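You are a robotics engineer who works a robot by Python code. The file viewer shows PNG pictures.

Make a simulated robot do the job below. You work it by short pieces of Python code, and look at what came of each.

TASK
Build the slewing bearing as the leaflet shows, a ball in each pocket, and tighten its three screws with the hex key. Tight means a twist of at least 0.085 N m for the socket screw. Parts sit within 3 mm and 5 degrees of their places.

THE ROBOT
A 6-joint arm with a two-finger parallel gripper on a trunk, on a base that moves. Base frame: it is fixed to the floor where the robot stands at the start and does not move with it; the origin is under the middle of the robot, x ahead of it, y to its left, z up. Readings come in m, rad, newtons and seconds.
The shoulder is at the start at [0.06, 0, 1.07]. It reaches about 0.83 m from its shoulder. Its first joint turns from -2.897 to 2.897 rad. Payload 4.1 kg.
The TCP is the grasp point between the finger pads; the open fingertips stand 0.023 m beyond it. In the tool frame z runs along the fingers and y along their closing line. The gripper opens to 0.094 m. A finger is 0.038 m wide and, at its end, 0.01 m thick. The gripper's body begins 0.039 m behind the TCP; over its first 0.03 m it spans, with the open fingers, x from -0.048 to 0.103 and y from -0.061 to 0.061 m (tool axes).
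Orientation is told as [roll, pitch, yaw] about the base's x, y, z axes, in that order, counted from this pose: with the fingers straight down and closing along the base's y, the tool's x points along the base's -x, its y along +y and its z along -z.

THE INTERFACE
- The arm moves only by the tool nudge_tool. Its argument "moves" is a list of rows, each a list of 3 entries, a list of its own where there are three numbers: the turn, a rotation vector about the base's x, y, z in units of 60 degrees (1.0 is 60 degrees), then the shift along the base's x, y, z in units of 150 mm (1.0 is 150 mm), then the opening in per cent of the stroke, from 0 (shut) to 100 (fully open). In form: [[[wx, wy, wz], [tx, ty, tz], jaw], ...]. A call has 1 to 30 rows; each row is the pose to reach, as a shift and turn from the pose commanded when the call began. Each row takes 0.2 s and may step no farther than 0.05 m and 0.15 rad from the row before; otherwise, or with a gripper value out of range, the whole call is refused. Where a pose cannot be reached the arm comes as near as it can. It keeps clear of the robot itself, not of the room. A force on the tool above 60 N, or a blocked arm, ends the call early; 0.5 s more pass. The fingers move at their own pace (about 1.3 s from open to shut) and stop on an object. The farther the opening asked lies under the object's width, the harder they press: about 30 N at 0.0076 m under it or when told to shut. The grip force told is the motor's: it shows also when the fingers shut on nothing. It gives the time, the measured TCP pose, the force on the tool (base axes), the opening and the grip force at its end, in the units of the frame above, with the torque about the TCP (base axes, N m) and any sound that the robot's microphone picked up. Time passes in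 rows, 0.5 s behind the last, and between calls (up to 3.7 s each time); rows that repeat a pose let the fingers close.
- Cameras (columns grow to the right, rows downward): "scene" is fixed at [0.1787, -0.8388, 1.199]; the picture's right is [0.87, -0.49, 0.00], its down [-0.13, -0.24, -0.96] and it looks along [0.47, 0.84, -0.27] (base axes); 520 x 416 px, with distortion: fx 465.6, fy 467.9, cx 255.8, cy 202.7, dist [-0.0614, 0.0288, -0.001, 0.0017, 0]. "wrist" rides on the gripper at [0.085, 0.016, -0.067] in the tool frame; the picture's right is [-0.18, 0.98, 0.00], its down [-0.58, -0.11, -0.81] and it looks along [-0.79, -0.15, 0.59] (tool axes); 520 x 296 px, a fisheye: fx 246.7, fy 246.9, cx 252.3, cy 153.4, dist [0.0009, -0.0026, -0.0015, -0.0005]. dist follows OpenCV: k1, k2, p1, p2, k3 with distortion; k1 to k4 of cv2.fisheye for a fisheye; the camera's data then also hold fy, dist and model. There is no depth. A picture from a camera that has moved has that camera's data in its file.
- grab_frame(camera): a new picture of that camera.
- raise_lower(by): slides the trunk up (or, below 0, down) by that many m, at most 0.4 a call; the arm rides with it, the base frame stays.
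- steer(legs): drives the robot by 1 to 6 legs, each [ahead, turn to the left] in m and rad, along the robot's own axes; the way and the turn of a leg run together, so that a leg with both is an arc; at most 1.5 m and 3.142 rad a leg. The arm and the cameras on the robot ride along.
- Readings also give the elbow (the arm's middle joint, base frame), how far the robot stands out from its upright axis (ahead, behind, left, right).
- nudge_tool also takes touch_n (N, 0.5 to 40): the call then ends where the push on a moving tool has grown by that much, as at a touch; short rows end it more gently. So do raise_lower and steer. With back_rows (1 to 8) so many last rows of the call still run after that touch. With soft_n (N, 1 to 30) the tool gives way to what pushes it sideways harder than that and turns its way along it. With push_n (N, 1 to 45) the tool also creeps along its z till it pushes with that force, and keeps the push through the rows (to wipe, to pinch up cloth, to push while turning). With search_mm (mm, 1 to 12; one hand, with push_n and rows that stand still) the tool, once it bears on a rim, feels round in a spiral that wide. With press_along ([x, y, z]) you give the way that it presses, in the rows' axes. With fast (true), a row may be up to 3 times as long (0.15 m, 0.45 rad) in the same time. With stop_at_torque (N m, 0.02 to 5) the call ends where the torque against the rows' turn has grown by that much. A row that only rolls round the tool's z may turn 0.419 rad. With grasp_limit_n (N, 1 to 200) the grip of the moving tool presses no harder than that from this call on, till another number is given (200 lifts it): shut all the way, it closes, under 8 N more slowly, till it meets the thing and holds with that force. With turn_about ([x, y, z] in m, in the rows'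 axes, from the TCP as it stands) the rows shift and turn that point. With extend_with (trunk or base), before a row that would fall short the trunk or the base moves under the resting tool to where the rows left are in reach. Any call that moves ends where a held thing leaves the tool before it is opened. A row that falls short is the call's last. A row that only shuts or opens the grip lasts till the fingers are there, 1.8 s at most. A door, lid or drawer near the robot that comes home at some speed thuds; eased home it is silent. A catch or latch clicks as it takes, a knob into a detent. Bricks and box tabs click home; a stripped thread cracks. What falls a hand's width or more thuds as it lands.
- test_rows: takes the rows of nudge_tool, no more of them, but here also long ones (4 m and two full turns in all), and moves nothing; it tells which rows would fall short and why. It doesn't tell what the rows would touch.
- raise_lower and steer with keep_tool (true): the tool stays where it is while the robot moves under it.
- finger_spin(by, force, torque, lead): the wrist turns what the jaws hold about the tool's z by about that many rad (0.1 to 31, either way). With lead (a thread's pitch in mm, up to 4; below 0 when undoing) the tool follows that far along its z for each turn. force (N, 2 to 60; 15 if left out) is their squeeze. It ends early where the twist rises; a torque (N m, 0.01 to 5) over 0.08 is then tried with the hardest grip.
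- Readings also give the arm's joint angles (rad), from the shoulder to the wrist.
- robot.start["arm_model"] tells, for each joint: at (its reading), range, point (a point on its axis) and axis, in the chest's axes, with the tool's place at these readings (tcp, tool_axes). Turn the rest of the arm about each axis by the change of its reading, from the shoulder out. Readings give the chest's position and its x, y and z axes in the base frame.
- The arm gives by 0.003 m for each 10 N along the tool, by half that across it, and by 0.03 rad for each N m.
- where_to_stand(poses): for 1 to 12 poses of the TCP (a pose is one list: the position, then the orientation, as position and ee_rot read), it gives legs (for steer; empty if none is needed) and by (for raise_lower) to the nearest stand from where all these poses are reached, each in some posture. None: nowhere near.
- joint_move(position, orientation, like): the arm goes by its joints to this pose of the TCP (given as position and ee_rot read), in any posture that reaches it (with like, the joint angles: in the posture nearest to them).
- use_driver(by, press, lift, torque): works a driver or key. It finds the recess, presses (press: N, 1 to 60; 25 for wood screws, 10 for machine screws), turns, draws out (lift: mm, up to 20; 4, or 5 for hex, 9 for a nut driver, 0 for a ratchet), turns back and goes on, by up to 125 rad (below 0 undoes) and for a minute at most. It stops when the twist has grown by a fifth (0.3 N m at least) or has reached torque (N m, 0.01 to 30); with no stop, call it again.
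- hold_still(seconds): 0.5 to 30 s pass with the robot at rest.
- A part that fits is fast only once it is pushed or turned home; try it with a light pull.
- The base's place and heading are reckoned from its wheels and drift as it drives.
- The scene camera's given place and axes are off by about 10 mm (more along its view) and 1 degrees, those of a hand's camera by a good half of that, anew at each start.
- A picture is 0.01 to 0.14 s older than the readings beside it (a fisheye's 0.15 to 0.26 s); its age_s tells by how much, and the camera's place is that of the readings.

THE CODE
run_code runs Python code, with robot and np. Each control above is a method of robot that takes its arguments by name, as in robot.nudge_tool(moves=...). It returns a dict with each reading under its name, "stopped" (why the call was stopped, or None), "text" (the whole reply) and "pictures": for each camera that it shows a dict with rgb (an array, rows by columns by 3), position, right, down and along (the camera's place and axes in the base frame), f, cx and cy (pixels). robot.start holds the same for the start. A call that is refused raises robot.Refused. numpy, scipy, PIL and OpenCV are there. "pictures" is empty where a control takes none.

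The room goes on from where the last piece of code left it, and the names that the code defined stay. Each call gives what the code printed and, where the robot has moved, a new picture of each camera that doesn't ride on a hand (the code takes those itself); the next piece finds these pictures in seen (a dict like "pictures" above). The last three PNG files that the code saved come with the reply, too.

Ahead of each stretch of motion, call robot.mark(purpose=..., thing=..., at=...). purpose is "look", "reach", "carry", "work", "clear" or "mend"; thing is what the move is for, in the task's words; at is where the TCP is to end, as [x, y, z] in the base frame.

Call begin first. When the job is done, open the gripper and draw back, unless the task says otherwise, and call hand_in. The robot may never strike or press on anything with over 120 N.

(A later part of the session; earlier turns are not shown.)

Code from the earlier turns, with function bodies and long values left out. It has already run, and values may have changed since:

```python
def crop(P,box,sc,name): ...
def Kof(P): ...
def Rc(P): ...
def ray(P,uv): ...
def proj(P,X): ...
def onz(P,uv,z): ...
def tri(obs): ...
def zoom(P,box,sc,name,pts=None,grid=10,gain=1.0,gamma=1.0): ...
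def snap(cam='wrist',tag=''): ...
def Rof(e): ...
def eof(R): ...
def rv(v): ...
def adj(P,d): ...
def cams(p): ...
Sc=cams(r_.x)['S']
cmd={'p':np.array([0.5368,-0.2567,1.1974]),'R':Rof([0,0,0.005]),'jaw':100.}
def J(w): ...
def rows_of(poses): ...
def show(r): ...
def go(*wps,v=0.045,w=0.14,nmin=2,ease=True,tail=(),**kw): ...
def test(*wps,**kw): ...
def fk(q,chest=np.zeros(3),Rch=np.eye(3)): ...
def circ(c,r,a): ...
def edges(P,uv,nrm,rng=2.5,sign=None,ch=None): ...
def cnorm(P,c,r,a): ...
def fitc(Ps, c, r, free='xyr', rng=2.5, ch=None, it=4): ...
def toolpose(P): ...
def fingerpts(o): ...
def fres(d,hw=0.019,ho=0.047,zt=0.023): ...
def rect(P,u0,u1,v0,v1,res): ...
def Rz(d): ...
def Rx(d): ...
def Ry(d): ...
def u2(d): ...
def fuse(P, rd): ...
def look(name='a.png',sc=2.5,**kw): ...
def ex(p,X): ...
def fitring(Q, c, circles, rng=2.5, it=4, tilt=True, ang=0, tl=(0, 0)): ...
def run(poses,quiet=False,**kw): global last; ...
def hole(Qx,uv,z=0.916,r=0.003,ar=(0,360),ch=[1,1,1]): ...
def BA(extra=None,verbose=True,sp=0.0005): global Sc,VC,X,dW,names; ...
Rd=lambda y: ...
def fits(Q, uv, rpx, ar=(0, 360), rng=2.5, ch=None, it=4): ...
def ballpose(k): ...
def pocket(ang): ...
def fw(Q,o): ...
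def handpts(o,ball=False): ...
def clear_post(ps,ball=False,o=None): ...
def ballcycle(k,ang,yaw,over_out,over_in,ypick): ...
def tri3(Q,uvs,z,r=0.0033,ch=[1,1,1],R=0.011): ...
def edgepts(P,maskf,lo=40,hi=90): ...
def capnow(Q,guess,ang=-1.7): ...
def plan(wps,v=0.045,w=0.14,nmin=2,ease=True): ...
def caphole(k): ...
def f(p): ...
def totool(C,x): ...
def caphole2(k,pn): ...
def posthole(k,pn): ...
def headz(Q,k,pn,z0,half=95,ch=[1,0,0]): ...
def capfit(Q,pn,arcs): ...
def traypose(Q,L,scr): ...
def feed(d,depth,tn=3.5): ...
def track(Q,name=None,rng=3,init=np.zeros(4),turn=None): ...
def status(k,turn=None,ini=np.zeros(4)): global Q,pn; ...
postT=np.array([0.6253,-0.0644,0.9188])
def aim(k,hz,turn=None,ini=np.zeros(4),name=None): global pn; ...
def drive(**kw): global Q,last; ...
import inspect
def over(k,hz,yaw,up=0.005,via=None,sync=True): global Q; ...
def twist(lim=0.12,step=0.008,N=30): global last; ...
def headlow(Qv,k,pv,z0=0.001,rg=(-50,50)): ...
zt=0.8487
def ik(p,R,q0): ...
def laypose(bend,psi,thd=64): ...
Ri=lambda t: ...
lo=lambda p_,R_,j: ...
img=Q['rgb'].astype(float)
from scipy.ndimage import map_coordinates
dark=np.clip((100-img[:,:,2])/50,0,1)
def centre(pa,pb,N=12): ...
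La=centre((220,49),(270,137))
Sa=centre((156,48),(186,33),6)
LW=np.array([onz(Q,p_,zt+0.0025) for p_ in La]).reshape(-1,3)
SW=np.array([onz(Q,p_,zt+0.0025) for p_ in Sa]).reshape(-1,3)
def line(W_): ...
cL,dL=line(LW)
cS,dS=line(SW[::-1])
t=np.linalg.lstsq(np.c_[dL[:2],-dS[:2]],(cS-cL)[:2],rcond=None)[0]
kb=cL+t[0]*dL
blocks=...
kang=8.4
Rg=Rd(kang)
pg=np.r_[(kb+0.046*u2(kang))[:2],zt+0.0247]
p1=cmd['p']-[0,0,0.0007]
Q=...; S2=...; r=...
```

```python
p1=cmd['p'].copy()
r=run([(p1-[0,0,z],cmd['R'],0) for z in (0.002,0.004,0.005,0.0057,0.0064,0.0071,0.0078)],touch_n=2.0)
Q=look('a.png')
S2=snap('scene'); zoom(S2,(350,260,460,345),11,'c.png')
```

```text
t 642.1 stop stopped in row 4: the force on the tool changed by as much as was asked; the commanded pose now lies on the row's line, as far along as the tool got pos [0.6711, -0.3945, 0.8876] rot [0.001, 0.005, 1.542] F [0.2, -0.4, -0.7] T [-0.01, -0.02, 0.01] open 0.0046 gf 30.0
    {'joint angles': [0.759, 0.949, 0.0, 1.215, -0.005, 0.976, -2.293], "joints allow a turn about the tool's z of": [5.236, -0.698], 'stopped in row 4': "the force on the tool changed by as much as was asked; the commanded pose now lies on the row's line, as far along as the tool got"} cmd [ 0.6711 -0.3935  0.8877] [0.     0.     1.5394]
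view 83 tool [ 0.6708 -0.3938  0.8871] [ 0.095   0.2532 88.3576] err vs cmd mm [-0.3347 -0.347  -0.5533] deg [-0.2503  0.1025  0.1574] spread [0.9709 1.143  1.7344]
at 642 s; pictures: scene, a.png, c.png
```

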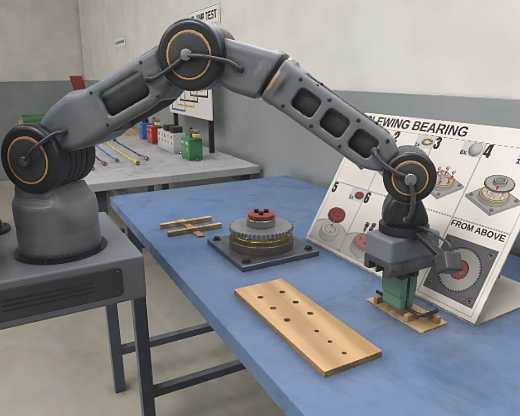

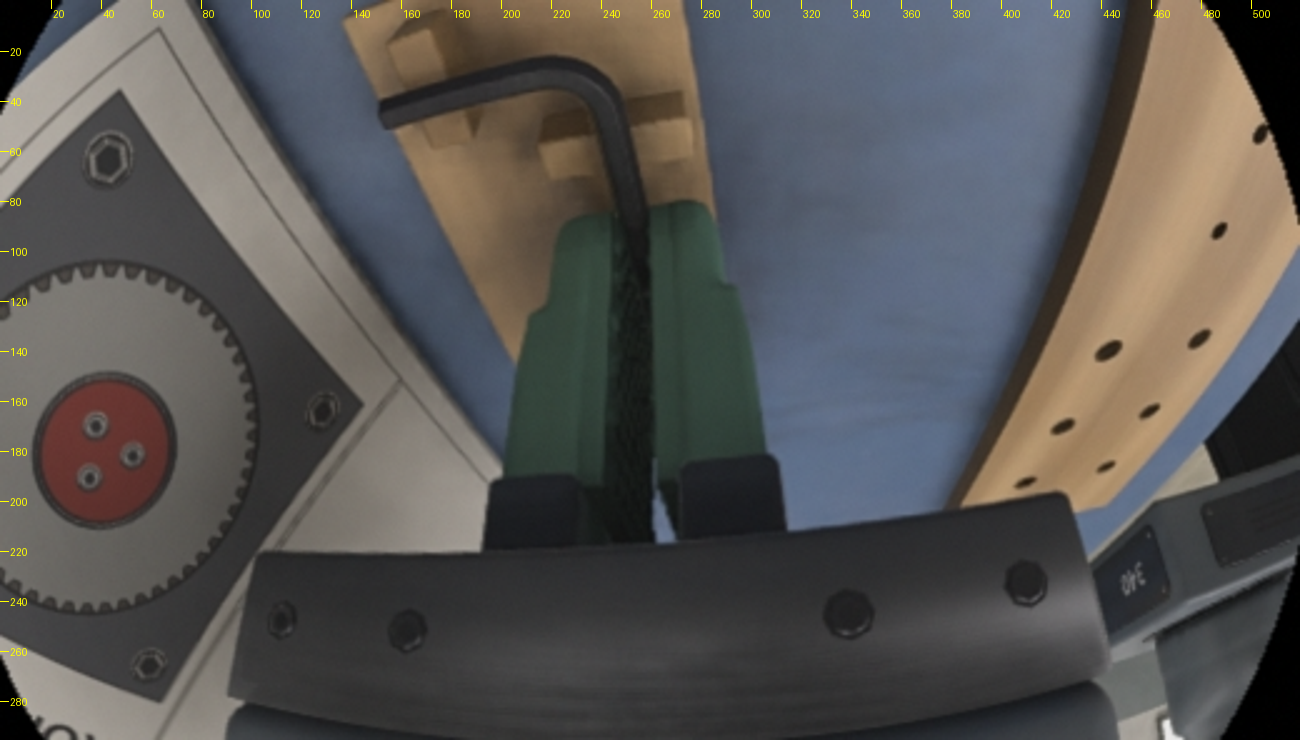

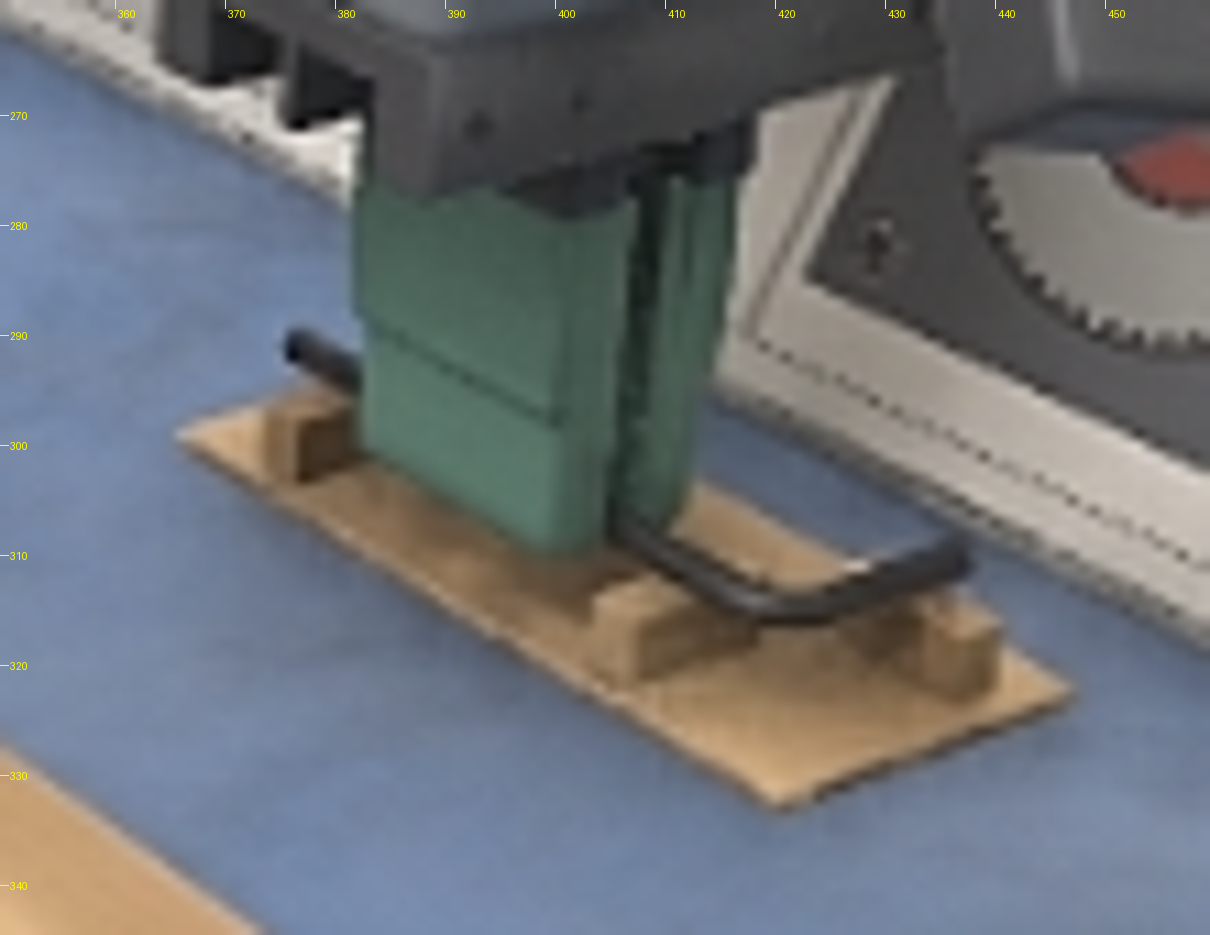

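```python
p1=cmd['p']-[0,0,0.0019]; Rr=cmd['R']
r=run([(p1+[0,0,0.0007],Rr,0),(p1,Rr,0),(p1,Rr,J(0.016))])
pe=np.array([0.58,-0.36,1.02])
robot.mark(purpose='clear',thing='hex key on its rest',at=[float(x) for x in pe])
r=go((p1+[0,0,0.015],Rr,J(0.025)),(p1+[-0.02,0.005,0.06],Rr,70),(pe,Rr,100),v=0.04)
Q=look('a.png')
S2=snap('scene'); zoom(S2,(200,180,460,345),5,'c.png')
S0=robot.start['pictures']['scene']; zoom(S0,(0,0,520,416),2,'b.png')
```

```text
t 643.2 stop None pos [0.6704, -0.3931, 0.8861] rot [0.001, 0.003, 1.542] F [-0.3, -0.3, -0.7] T [0.03, 0.01, -0.01] open 0.0158 gf 0.1
    {'joint angles': [0.757, 0.951, 0.0, 1.216, -0.003, 0.972, -2.293], "joints allow a turn about the tool's z of": [5.236, -0.698]} cmd [ 0.6711 -0.3935  0.8858] [0.     0.     1.5394]
t 645.0 stop None pos [0.5796, -0.3589, 1.0186] rot [0.002, 0.006, 1.542] F [0.5, -0.1, -0.5] T [0.02, 0.02, 0.04] open 0.0943 gf 0.2
    {'joint angles': [0.836, 0.476, 0.0, 1.609, -0.007, 1.056, -2.37], "joints allow a turn about the tool's z of": [5.236, -0.524]} cmd [ 0.58 -0.36  1.02] [0.     0.     1.5394]
view 84 tool [ 0.5796 -0.3591  1.0195] [ 0.1537  0.3068 88.3848] err vs cmd mm [-0.4347  0.925  -0.494 ] deg [-0.3021  0.1628  0.1844] spread [0.5268 1.4476 1.7174]
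at 645 s; pictures: scene, a.png, c.png, b.png
```

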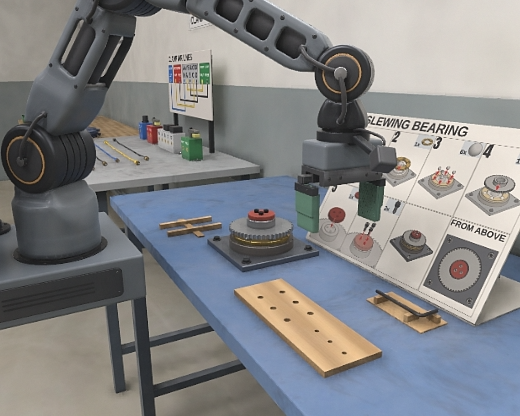

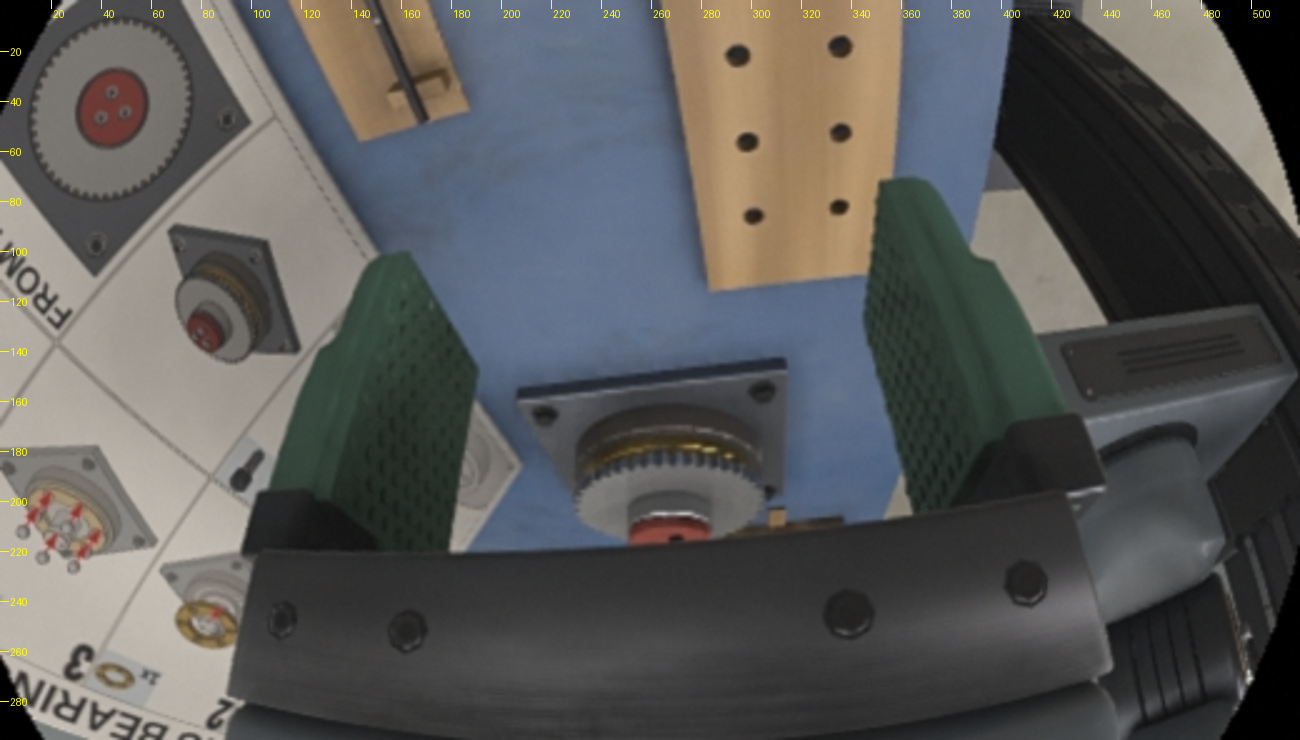

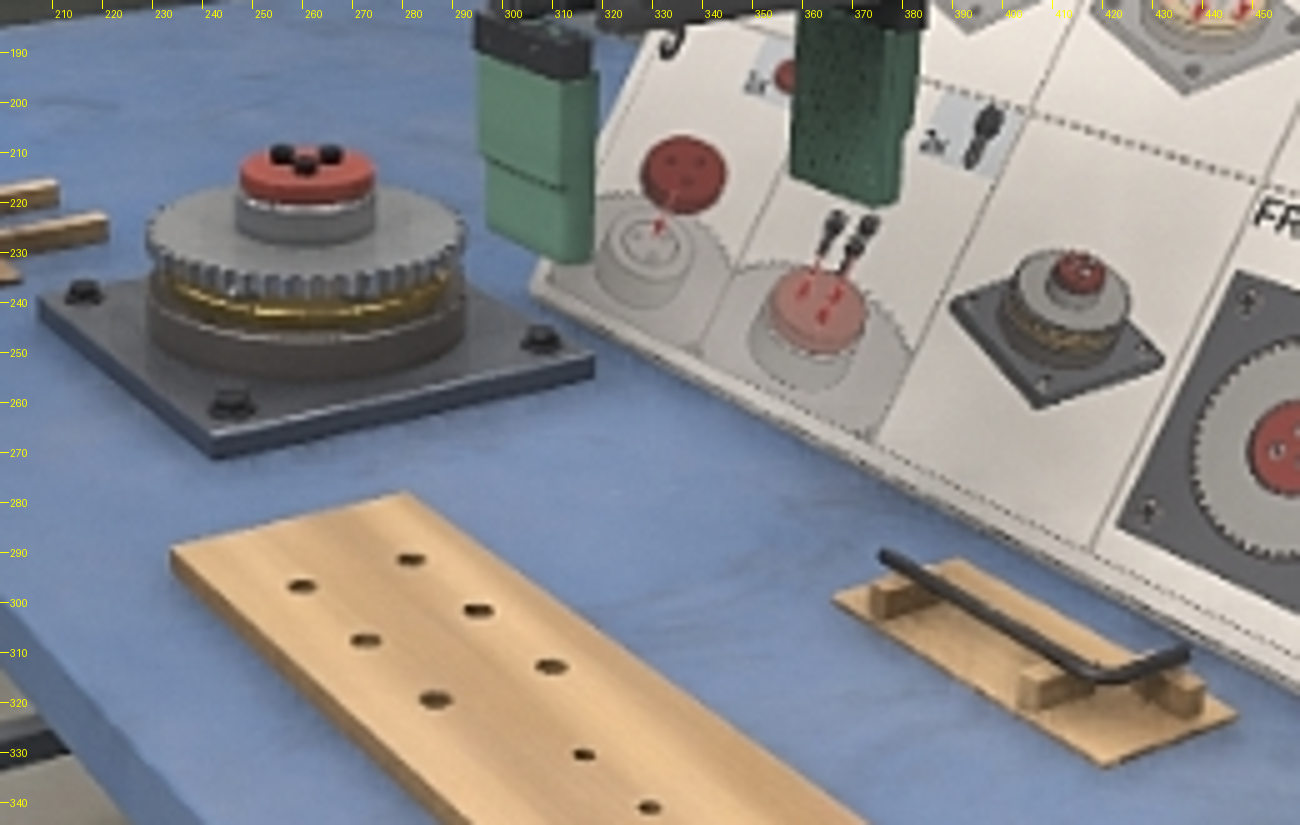

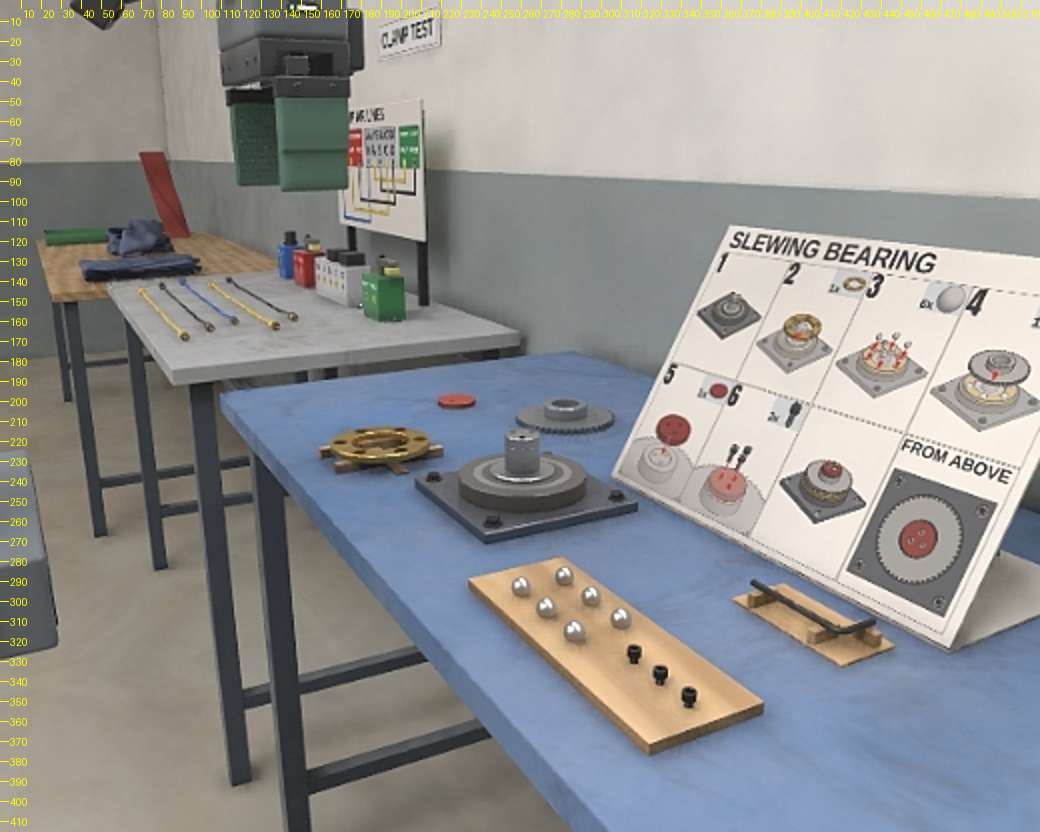

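```python
Sa_=np.mean([snap('scene')['rgb'].astype(float) for _ in range(4)],0)
pts=np.concatenate([proj(Sc,np.array([posthole(k,postT)+[0,0,0.008+z-0.0015]+0.0047*u2(t) for t in range(0,360,45) for z in (0.006,)])) for k in 'ABC'])
zoom(Sa_,(222,198,300,262),15,'a.png',pts=pts,gamma=0.8)
df=np.abs(Sa_-S0['rgb']).max(2); zoom(np.repeat(np.clip(df*3,0,255)[:,:,None],3,2),(0,0,520,416),2,'b.png')
```

```text
at 645 s; pictures: a.png, b.png
```

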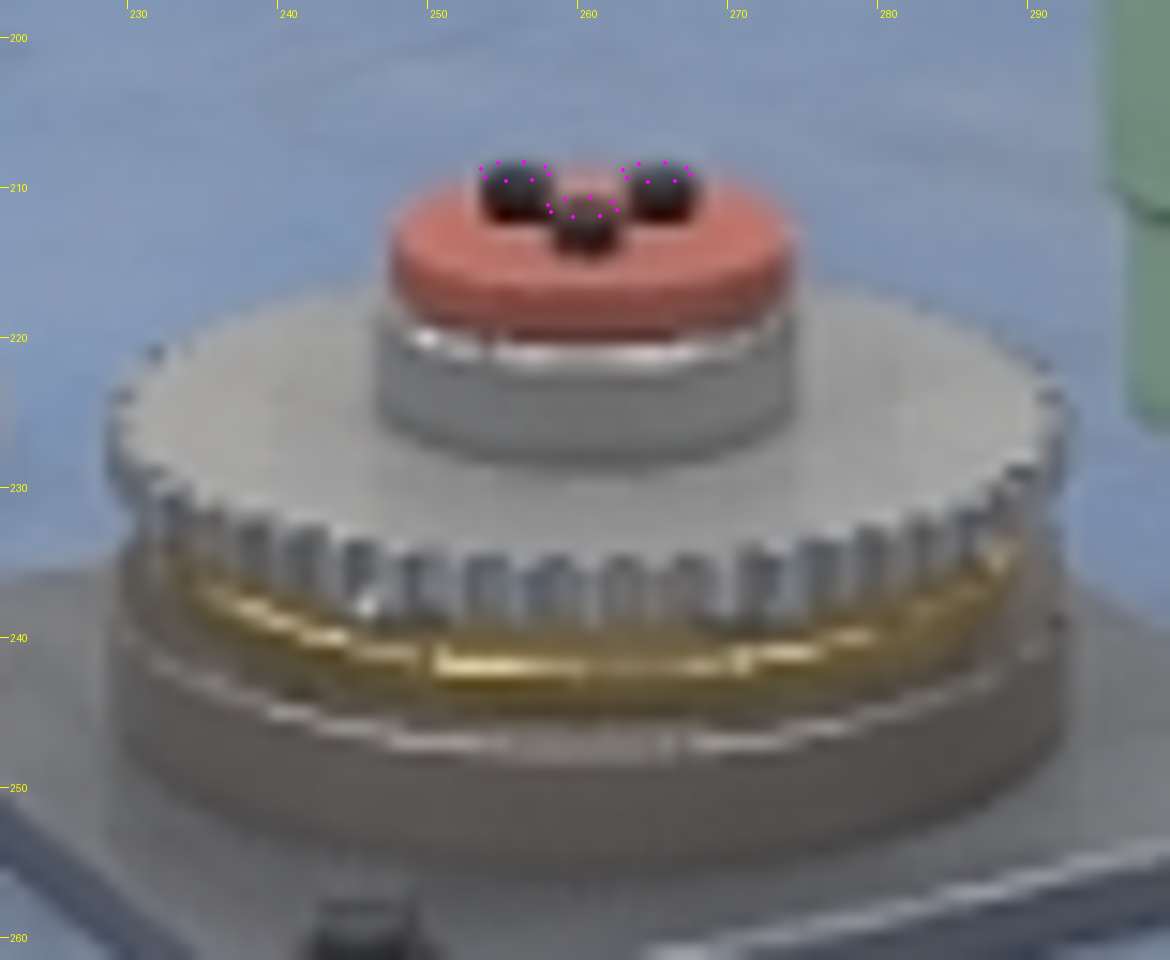

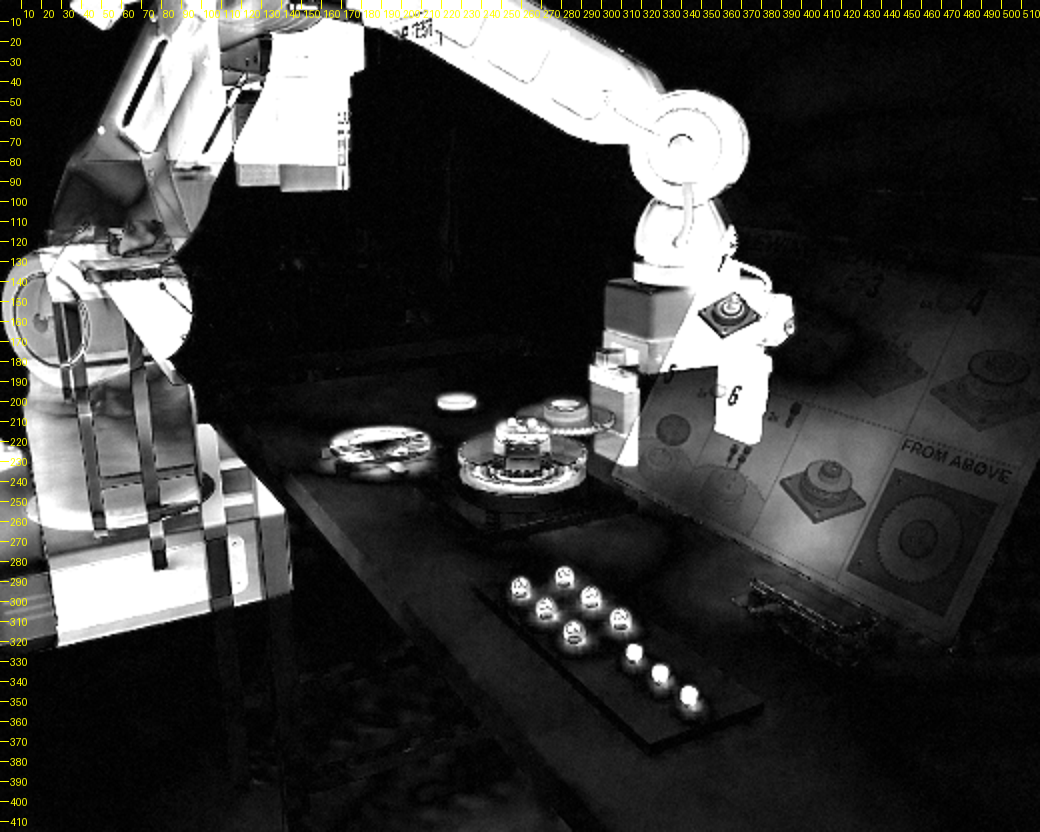

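Request:
hand_in()

```text
Handed in.
```

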